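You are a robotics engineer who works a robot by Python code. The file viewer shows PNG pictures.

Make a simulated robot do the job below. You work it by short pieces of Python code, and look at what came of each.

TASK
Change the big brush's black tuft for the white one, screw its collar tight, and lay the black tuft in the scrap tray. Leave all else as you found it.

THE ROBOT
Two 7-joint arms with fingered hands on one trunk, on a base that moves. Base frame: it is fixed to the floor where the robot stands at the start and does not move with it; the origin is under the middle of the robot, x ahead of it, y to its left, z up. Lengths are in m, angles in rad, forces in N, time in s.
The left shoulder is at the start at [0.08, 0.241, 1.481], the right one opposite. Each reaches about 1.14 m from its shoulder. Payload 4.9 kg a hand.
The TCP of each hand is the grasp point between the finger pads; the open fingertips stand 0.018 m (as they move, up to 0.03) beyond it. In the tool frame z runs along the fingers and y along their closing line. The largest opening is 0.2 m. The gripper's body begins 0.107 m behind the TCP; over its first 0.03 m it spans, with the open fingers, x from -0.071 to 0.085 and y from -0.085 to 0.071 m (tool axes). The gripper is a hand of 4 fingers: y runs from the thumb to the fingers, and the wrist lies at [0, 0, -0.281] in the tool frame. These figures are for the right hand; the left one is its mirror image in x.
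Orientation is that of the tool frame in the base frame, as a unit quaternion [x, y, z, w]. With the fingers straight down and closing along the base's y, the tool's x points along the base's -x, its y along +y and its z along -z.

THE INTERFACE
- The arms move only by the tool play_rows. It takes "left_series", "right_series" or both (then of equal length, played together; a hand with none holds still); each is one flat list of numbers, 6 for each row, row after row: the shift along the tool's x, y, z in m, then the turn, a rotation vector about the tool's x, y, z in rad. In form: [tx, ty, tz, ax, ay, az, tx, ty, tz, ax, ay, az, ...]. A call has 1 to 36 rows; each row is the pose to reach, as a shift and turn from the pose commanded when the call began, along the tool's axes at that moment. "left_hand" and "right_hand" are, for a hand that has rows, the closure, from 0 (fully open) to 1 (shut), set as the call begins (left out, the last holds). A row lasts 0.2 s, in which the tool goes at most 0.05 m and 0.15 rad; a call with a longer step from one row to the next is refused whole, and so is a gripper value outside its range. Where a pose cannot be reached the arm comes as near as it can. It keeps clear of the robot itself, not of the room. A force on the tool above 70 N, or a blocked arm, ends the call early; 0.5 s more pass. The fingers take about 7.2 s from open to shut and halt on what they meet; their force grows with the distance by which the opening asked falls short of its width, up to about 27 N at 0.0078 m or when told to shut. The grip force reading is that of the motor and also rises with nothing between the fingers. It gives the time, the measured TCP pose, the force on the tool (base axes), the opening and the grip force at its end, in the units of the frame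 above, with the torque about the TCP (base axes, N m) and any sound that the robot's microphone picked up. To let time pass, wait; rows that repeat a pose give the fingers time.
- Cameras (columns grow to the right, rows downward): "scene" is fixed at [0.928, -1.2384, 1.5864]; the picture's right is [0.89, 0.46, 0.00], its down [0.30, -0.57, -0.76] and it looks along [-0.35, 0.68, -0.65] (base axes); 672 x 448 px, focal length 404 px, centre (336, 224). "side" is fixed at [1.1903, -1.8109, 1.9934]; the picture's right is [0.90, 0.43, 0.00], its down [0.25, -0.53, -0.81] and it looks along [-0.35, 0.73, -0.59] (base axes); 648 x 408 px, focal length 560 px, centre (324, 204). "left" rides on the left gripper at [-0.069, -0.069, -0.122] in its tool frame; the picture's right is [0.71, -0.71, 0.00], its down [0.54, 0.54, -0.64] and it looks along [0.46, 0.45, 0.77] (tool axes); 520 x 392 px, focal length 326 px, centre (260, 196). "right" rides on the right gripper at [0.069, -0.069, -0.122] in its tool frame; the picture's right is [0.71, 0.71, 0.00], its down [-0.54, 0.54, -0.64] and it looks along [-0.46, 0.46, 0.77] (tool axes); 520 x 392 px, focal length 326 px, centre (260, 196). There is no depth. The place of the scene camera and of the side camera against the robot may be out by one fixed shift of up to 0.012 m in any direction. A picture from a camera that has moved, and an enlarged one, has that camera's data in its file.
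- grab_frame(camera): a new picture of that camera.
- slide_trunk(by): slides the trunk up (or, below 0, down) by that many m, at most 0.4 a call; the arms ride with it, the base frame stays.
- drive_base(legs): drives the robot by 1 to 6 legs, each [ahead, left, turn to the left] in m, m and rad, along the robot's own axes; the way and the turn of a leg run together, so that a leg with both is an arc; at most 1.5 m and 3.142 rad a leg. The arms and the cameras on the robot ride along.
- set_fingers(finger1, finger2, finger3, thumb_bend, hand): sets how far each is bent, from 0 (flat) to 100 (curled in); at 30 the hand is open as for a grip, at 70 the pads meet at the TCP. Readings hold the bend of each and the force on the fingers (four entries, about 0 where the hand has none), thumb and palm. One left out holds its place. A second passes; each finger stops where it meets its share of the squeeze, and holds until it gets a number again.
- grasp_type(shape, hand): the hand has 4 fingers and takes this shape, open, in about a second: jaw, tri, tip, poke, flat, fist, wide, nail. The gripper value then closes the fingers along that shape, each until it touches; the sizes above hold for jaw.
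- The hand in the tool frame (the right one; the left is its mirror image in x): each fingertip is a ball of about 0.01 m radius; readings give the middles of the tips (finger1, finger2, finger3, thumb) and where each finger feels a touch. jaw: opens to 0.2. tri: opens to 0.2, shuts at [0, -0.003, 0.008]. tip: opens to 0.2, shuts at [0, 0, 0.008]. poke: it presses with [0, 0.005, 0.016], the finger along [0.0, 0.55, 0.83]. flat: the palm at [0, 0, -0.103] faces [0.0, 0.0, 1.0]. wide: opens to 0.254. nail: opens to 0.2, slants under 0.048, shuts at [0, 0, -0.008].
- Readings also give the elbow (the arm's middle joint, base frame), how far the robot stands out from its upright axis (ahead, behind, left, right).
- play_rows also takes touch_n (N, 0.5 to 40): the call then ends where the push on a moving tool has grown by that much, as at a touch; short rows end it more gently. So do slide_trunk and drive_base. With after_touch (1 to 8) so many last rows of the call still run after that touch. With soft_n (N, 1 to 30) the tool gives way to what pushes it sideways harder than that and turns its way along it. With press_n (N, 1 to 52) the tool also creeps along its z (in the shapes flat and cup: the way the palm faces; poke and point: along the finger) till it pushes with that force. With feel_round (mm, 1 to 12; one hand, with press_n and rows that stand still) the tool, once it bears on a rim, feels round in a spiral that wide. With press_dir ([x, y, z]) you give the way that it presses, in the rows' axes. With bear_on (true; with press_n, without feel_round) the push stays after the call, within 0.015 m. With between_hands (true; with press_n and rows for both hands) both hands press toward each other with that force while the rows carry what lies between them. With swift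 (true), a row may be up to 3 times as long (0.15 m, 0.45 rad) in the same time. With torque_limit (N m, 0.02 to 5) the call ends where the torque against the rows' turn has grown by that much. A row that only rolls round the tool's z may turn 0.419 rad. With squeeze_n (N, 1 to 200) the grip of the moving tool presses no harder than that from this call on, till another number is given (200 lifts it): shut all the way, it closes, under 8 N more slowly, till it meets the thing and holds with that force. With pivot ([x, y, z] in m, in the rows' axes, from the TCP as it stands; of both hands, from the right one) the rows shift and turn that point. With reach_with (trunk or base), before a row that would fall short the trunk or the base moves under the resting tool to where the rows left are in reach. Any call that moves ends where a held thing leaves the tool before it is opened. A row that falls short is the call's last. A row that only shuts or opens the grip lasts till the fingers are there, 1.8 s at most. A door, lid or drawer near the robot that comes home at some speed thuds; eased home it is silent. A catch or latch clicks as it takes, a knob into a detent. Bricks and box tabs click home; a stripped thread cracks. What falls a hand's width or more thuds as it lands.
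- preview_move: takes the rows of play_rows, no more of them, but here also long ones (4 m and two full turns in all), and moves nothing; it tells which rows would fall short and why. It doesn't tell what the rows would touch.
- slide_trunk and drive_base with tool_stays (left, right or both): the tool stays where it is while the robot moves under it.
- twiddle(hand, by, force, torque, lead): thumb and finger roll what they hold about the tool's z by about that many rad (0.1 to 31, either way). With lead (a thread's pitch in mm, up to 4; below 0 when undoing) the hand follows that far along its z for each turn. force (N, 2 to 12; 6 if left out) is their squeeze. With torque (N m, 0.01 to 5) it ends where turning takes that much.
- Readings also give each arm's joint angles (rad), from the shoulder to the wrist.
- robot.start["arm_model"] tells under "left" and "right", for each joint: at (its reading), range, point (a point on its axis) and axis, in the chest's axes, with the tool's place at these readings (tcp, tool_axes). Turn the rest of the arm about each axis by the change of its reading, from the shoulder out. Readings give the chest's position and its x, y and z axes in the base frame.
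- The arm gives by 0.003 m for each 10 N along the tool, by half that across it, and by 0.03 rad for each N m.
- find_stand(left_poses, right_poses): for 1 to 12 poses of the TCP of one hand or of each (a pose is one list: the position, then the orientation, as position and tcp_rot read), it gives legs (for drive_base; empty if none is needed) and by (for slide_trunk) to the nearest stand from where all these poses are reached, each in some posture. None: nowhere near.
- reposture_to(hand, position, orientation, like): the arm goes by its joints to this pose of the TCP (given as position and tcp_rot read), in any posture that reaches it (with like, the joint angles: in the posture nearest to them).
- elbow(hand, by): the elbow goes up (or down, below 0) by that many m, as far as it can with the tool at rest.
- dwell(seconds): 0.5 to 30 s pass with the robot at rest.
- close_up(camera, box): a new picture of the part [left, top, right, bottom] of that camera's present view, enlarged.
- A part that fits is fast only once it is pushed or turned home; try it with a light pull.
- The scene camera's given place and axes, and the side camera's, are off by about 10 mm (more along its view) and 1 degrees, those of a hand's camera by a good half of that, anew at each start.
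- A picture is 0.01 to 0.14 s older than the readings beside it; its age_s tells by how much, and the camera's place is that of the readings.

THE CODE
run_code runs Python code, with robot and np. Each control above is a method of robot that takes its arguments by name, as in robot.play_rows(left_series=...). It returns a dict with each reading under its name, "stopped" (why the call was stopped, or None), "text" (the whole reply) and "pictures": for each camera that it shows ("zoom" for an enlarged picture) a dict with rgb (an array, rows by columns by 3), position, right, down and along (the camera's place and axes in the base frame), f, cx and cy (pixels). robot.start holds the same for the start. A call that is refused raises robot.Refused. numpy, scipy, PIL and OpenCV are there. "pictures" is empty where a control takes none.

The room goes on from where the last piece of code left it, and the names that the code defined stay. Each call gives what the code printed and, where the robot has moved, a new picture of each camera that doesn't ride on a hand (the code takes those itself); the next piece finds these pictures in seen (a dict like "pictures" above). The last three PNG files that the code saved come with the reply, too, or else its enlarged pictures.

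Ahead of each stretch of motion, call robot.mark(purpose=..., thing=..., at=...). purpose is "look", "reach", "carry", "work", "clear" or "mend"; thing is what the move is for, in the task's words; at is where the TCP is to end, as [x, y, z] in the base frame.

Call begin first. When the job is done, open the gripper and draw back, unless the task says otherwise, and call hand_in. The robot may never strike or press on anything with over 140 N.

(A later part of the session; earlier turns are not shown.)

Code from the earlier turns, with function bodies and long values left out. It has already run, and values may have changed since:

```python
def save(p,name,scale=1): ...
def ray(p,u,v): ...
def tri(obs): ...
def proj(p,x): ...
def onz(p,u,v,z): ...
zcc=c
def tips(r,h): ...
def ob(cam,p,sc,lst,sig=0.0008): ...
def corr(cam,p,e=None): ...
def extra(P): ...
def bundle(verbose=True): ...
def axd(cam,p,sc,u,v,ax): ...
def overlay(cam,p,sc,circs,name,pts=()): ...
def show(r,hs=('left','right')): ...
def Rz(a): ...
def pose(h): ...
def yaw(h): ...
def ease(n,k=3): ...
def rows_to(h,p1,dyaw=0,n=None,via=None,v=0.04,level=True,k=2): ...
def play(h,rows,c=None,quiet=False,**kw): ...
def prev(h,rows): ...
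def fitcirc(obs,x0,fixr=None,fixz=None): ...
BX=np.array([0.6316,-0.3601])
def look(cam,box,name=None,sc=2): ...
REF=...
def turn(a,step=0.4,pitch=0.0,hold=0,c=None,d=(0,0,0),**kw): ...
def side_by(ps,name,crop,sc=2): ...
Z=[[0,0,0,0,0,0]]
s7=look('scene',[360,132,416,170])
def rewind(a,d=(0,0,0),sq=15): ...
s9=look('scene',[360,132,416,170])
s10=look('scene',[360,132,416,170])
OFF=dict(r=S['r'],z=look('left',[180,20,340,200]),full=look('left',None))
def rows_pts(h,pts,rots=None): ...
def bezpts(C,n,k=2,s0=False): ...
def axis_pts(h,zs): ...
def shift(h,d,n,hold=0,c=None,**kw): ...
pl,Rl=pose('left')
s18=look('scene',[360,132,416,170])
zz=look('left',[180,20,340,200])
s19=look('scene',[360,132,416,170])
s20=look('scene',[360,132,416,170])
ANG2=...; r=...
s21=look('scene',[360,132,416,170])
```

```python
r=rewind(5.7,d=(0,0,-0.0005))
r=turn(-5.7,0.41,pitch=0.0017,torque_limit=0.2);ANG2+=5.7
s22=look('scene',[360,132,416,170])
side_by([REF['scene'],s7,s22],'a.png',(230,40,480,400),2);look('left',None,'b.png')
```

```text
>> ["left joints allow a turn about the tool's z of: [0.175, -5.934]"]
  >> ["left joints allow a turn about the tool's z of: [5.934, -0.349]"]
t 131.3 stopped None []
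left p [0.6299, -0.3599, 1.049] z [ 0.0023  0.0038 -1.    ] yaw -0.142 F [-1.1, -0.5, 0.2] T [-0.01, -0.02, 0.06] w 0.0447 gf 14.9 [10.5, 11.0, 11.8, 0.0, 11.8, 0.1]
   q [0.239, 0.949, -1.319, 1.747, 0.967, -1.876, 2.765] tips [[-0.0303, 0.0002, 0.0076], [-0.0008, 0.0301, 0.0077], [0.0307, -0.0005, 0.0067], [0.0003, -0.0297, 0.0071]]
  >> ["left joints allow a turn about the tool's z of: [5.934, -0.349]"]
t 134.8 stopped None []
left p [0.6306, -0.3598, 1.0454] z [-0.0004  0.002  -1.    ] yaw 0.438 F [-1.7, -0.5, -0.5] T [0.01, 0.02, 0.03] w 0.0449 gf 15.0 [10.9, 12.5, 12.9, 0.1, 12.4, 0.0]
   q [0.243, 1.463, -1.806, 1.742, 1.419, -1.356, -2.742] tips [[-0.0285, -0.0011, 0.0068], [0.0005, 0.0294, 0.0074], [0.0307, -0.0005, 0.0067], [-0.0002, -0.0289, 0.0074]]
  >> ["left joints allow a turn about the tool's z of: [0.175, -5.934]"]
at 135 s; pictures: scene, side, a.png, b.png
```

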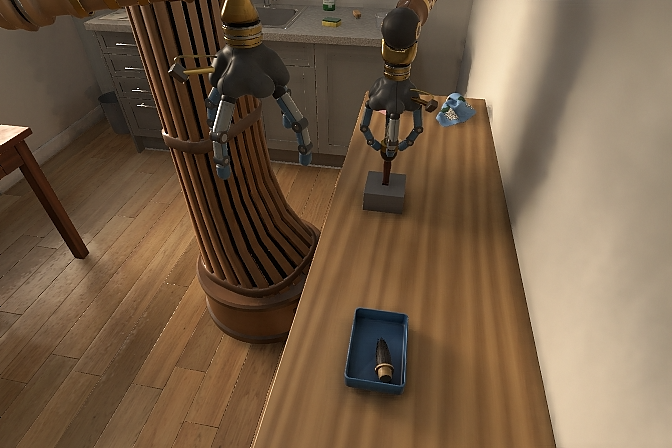

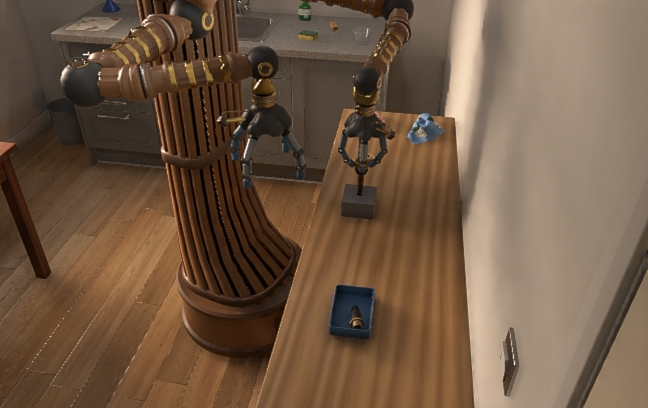

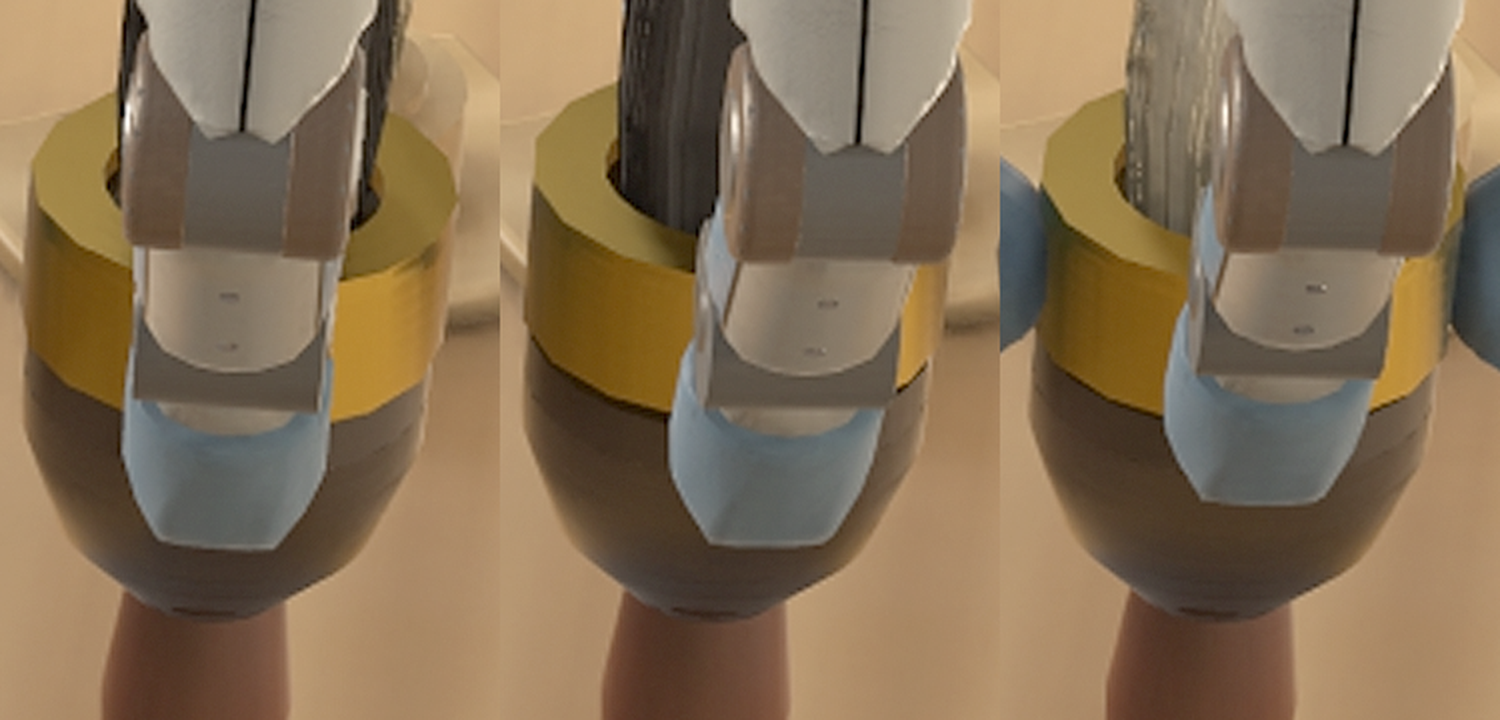

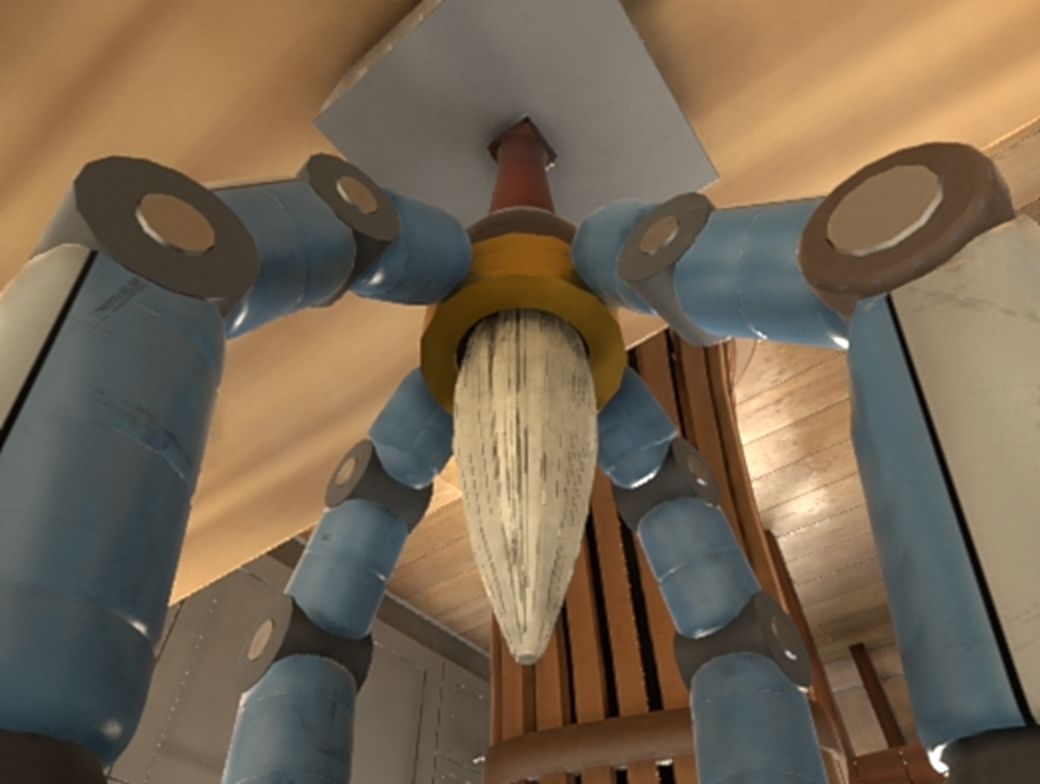

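```python
r=rewind(3.7,d=(-0.0005,0,0.0005),sq=24)
y0=yaw('left');pre=look('left',[180,100,340,220])
r=turn(-3.3,0.15,pitch=0.0015,torque_limit=0.15)
print('turned',(y0-yaw('left'))%(2*np.pi))
s23=look('scene',[360,132,416,170])
side_by([REF['scene'],s22,s23],'a.png',(230,40,480,400),2);post=look('left',[180,100,340,220]);side_by([pre,post],'b.png',(60,0,460,392),1.8)
```

```text
>> ["left joints allow a turn about the tool's z of: [0.175, -5.934]"]
  >> ["left joints allow a turn about the tool's z of: [3.84, -2.269]"]
t 139.9 stopped None []
left p [0.6305, -0.3589, 1.0459] z [-0.0046  0.0043 -1.    ] yaw -2.144 F [-0.3, -0.1, 0.1] T [0.04, 0.03, -0.01] w 0.0454 gf 23.6 [20.1, 19.8, 19.3, 0.0, 19.7, 0.1]
   q [0.272, 1.201, -1.569, 1.74, 1.206, -1.635, 0.888] tips [[-0.0283, 0.0005, 0.0067], [0.0001, 0.0294, 0.0068], [0.0287, 0.0, 0.0063], [0.0007, -0.0303, 0.0064]]
  >> ["left joints allow a turn about the tool's z of: [3.84, -2.269]"]
t 143.9 stopped stopped in row 18 (left hand): the torque grew by the amount asked; the commanded pose is now the measured one []
left p [0.629, -0.36, 1.0451] z [-0.0002  0.0028 -1.    ] yaw 1.727 F [0.9, -0.5, -0.5] T [-0.08, -0.04, 0.03] w 0.0454 gf 24.0 [22.5, 19.0, 20.8, 0.0, 21.0, 0.0]
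   q [0.258, 1.393, -1.747, 1.749, 1.358, -1.431, -1.459] tips [[-0.0283, 0.0005, 0.0067], [0.0001, 0.0294, 0.0068], [0.0287, 0.0, 0.0063], [0.0007, -0.0303, 0.0064]]
  >> ["left joints allow a turn about the tool's z of: [1.571, -4.712]", 'stopped in row 18 (left hand): the torque grew by the amount asked; the commanded pose is now the measured one']
turned 2.4121838875927195
at 144 s; pictures: scene, side, a.png, b.png
```

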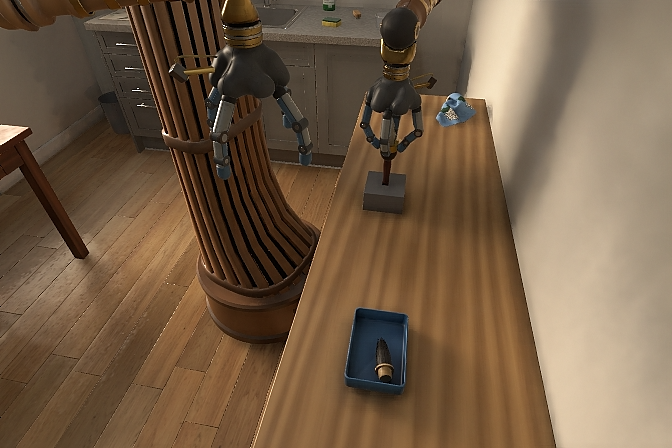

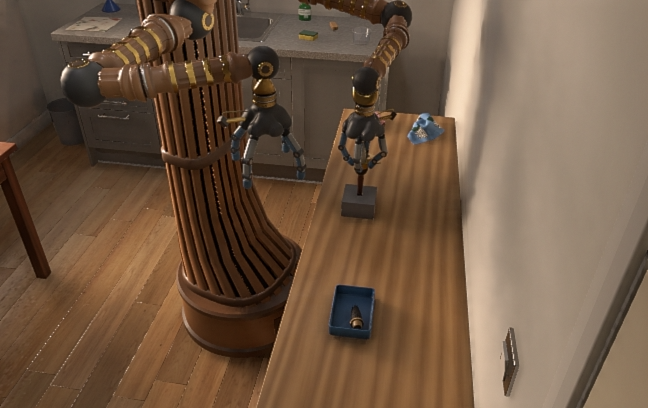

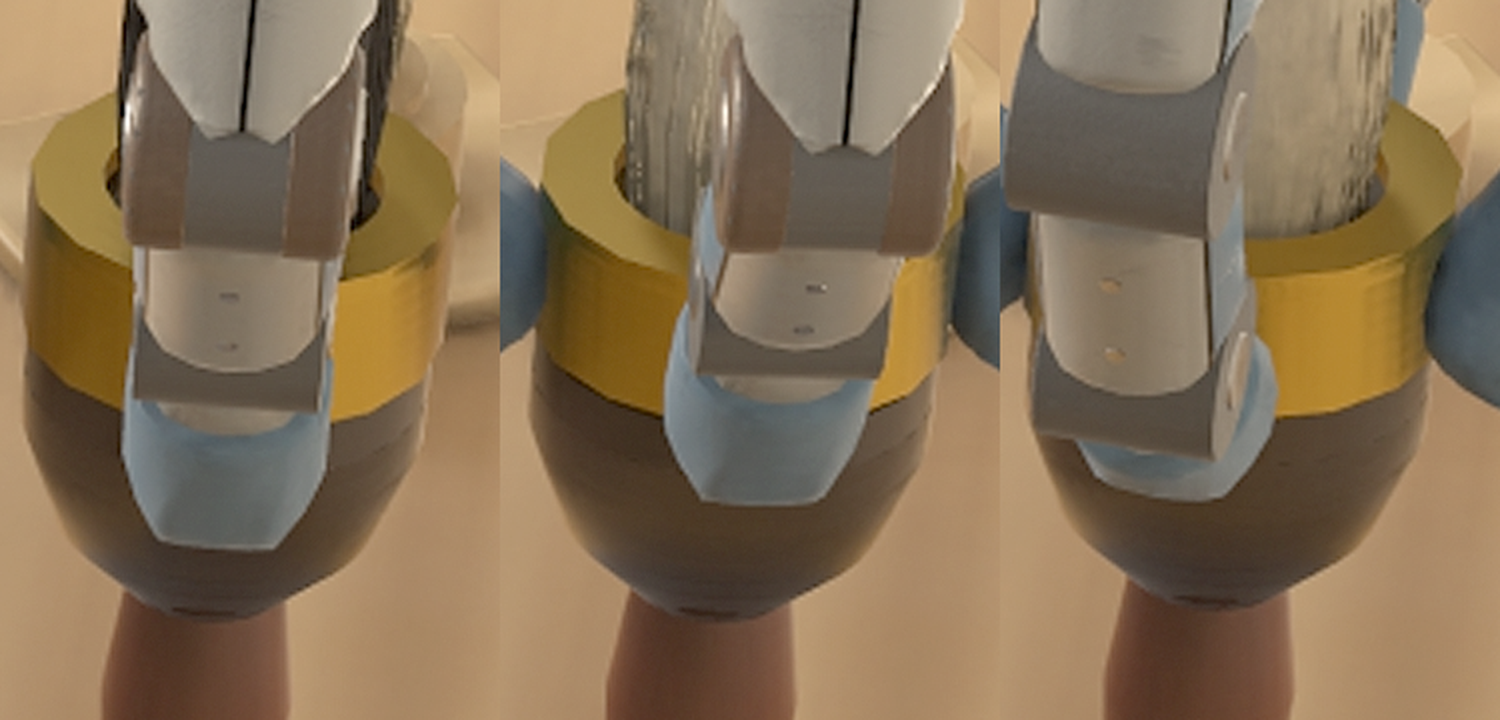

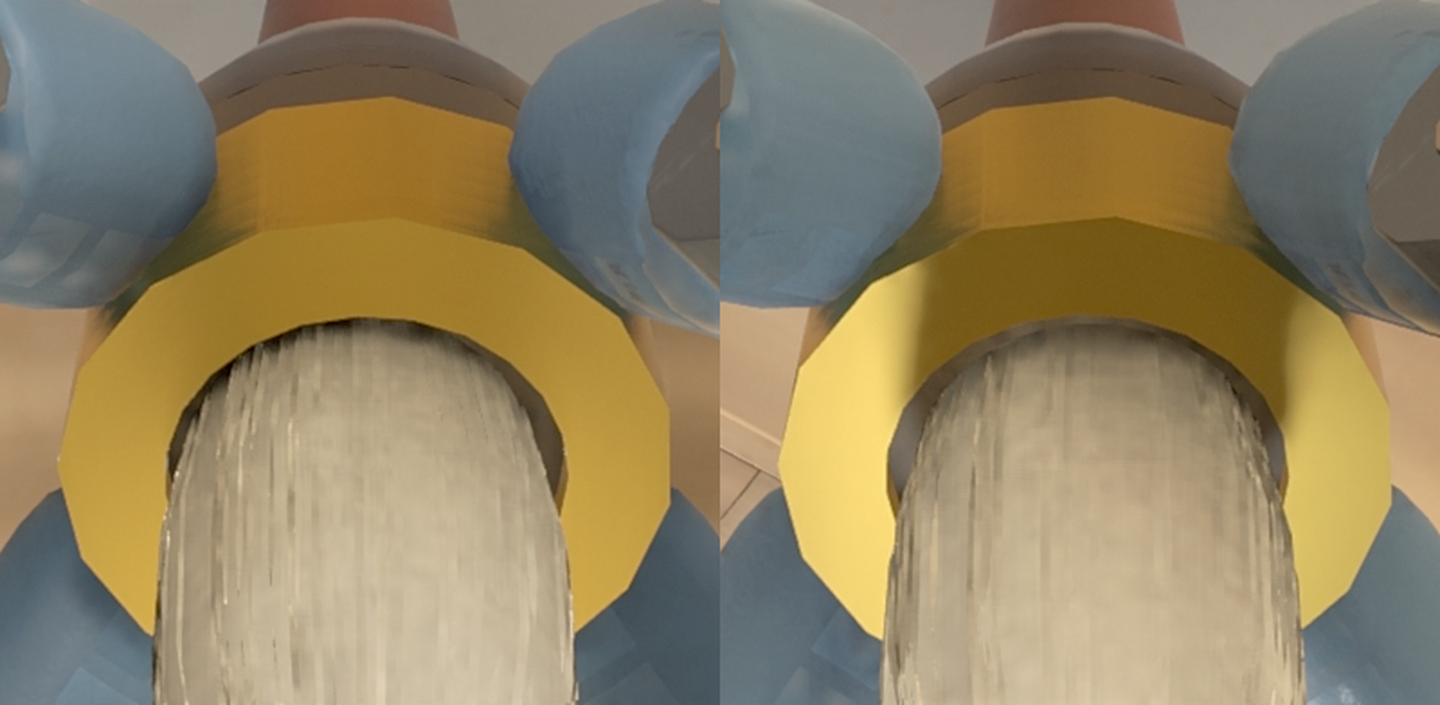

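```python
y1=yaw('left')
for i in range(5):
    r=turn(-0.09,0.03,torque_limit=0.45,d=(0,0,-0.0004 if i<2 else 0))
    print('turned',round(y1-yaw('left'),3),'Tz',r['left_ft_torque'][2])
    if r['stopped'] or r['left_ft_torque'][2]>0.33: break
post2=look('left',[180,100,340,220]);side_by([post,post2],'b.png',(60,0,460,392),1.8)
s24=look('scene',[335,160,435,225]);side_by([REF['sceneb'],s24],'a.png',(150,40,520,400),1.8)
```

```text
t 144.7 stopped None []
left p [0.6293, -0.3599, 1.045] z [ 0.  0. -1.] yaw 1.641 F [-0.7, -1.8, -0.4] T [-0.08, -0.03, 0.33] w 0.0454 gf 24.0 [20.4, 20.2, 23.3, 0.0, 21.2, 0.1]
   q [0.258, 1.395, -1.749, 1.749, 1.36, -1.428, -1.545] tips [[-0.0288, 0.0004, 0.007], [0.0011, 0.029, 0.0067], [0.0293, -0.0011, 0.0076], [-0.0003, -0.0297, 0.0061]]
  >> ["left joints allow a turn about the tool's z of: [1.396, -4.887]"]
turned 0.085 Tz 0.33
t 145.5 stopped None []
left p [0.6292, -0.3596, 1.045] z [ 0.  0. -1.] yaw 1.559 F [-0.4, 0.0, 0.1] T [-0.1, -0.03, 0.52] w 0.0454 gf 24.0 [19.7, 20.1, 24.4, 0.1, 22.7, 0.0]
   q [0.26, 1.396, -1.751, 1.751, 1.361, -1.422, -1.628] tips [[-0.0288, 0.0004, 0.007], [0.0026, 0.0281, 0.0068], [0.0302, -0.0023, 0.0072], [0.0006, -0.0298, 0.0057]]
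  >> ["left joints allow a turn about the tool's z of: [1.222, -4.887]"]
turned 0.167 Tz 0.52
at 146 s; pictures: scene, side, b.png, a.png
```

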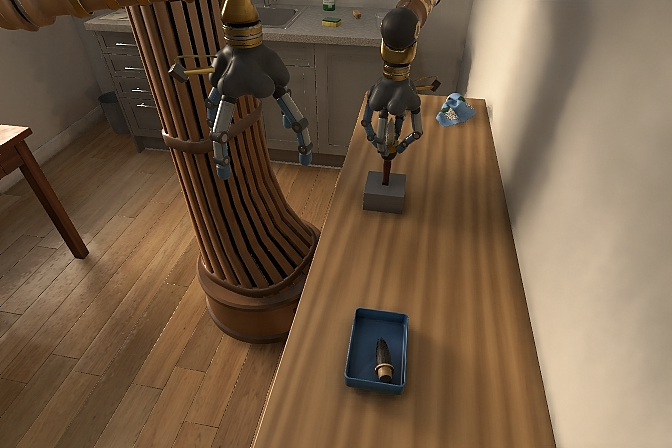

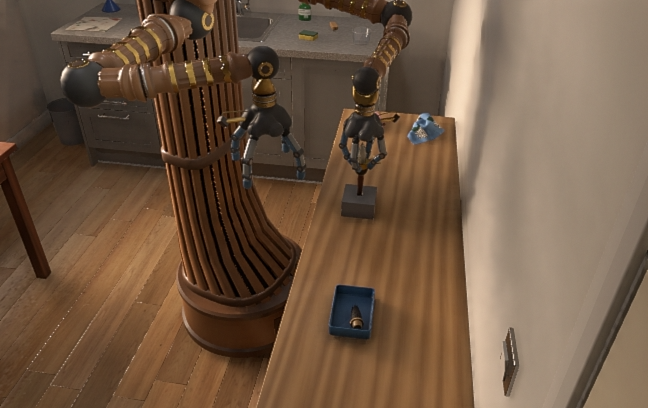

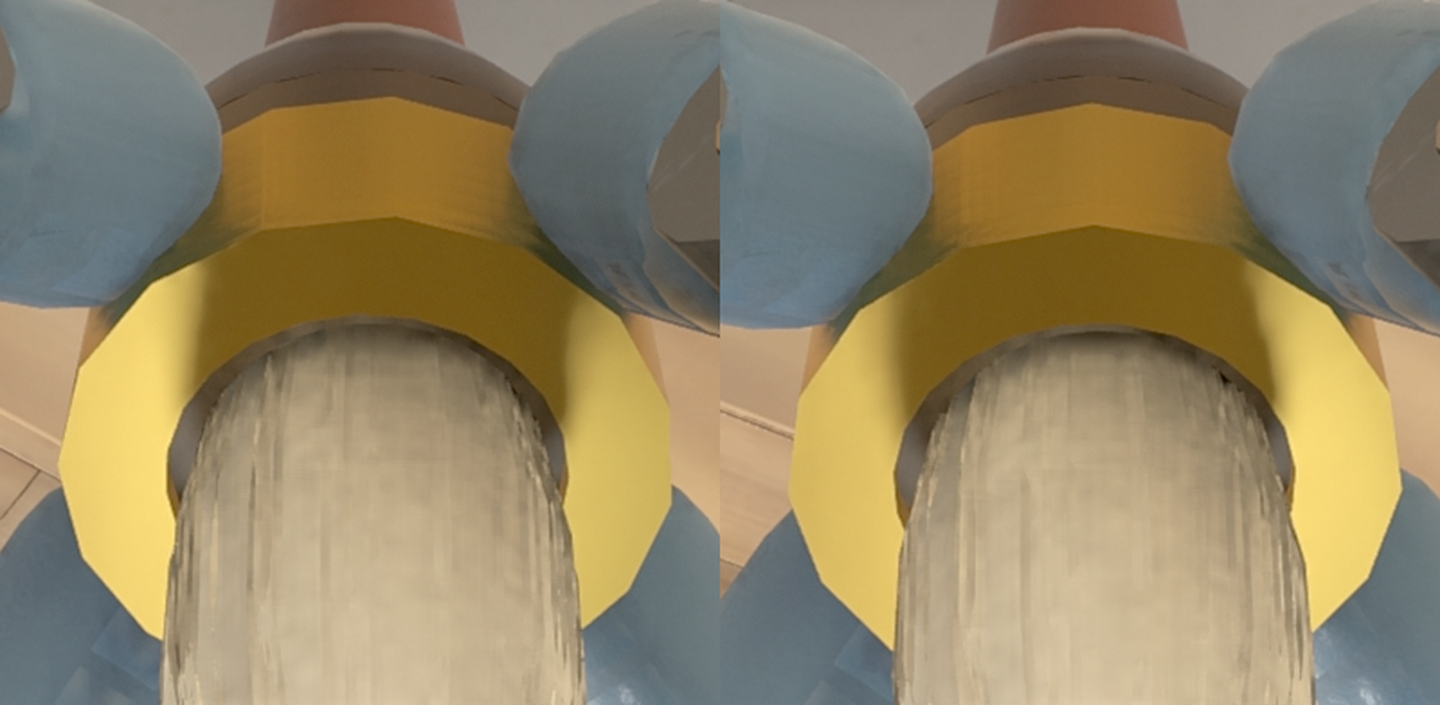

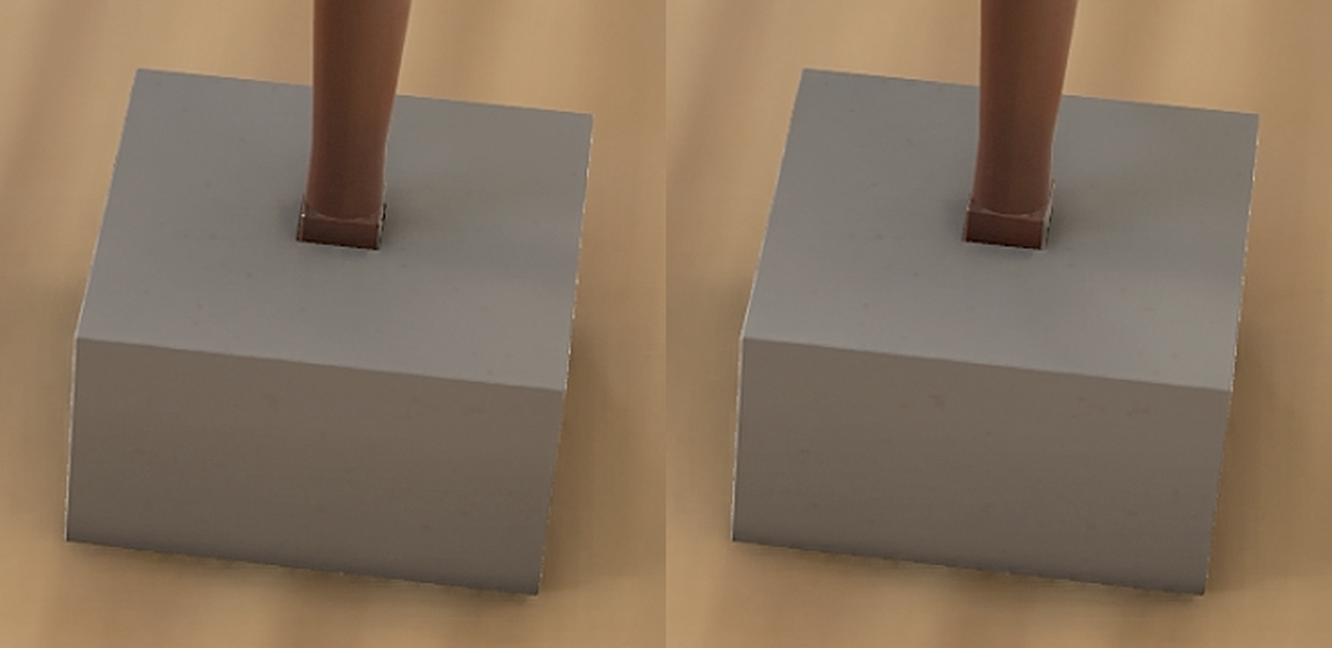

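```python
END=[0.57,-0.10,1.20]
robot.mark(purpose='clear',thing="the big brush",at=END)
r=play('left',Z,0.72)
p0,Rl=pose('left')
pts=[p0+[0,0,z] for z in (0.008,0.025,0.05,0.078,0.106)]
pts+=bezpts([pts[-1],pts[-1]+[0,0,0.06],END],11,k=1)
rows=rows_pts('left',pts)
t=robot.preview_move(left_series=rows.ravel().tolist())['text'];print(t)
if t.startswith('every row'):
    r=play('left',rows,0.2)
    f1=look('scene',[335,110,447,185]);side_by([zcc,f1],'a.png',(200,0,460,448),2)
    look('scene',[305,300,455,400],'b.png',1.2);look('side',[300,100,460,225],'c.png',1.5)
```

```text
t 146.8 stopped None []
left p [0.6295, -0.3597, 1.0448] z [-0.0014 -0.0014 -1.    ] yaw 1.545 F [-0.2, -0.4, 0.1] T [-0.02, -0.01, 0.0] w 0.0559 gf 0.1 [0.0, 0.0, 0.0, 0.1, 0.0, 0.0]
   q [0.258, 1.398, -1.751, 1.745, 1.365, -1.424, -1.642] tips [[-0.0359, 0.0007, 0.007], [0.0018, 0.0359, 0.0063], [0.036, -0.0015, 0.0084], [0.0002, -0.0364, 0.0074]]
  >> ["left joints allow a turn about the tool's z of: [1.222, -4.887]"]
every row is in reach
left fingertips at the last pose, as now bent (base frame): [[0.572, -0.064, 1.193], [0.535, -0.1, 1.193], [0.571, -0.136, 1.192], [0.607, -0.101, 1.193]]
t 151.1 stopped None []
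left p [0.569, -0.1011, 1.2009] z [-0.0014 -0.0014 -1.    ] yaw 1.545 F [0.0, 1.1, 0.4] T [0.01, -0.01, 0.01] w 0.1586 gf 0.0 [0.0, 0.1, 0.0, 0.1, 0.0, 0.0]
   q [0.89, 1.566, -1.56, 2.265, 1.571, -1.58, -1.787] tips [[-0.0898, -0.0001, 0.0094], [0.0006, 0.0905, 0.0091], [0.0891, 0.0001, 0.0081], [-0.0006, -0.09, 0.0082]]
  >> ["left joints allow a turn about the tool's z of: [1.047, -4.712]"]
at 151 s; pictures: scene, side, a.png, b.png, c.png
```

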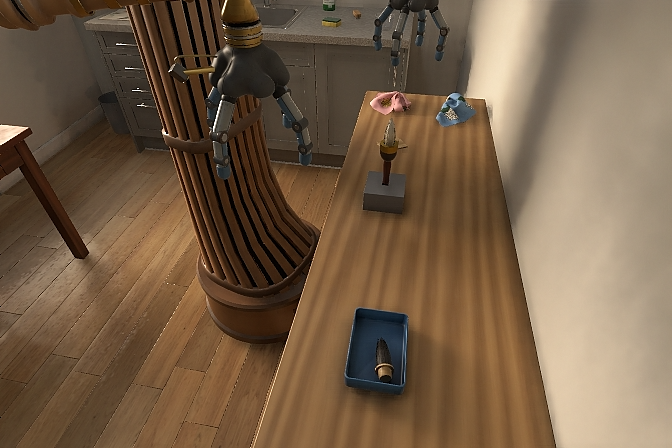

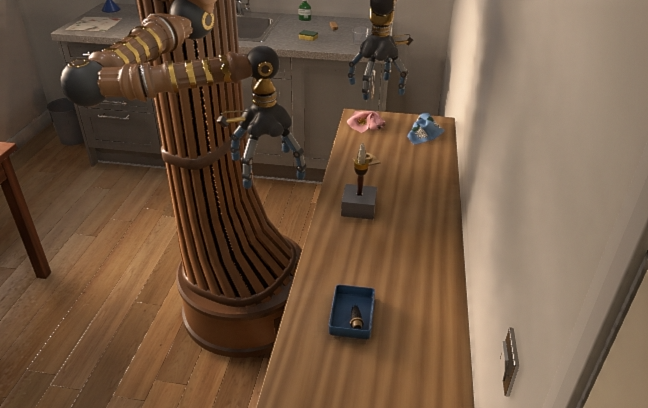

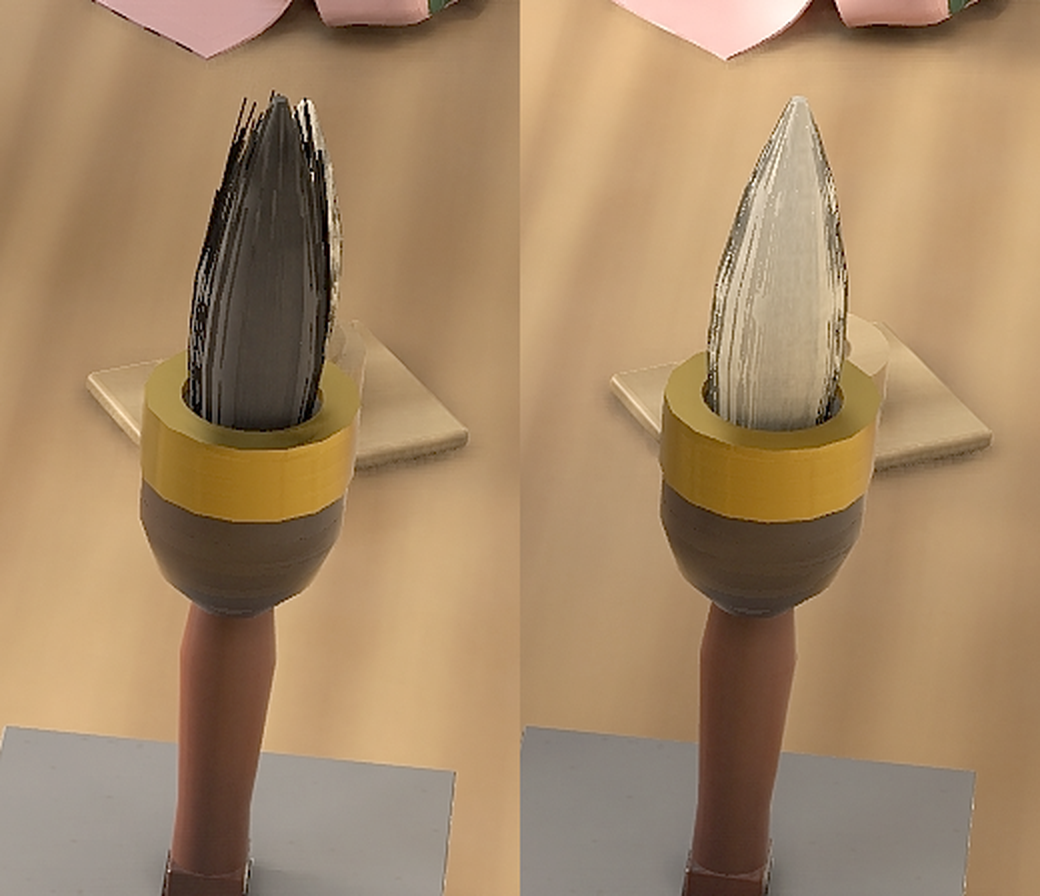

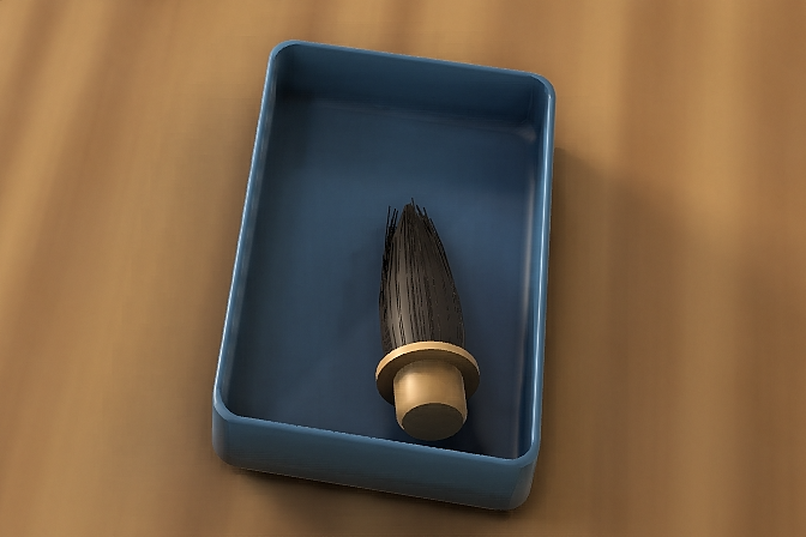

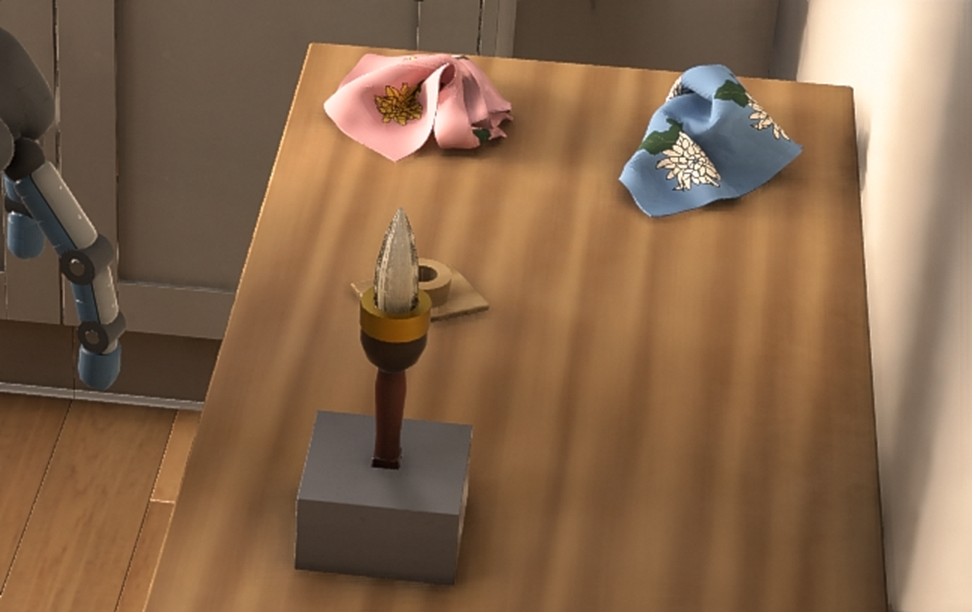

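Request:
hand_in()

```text
Handed in.
```

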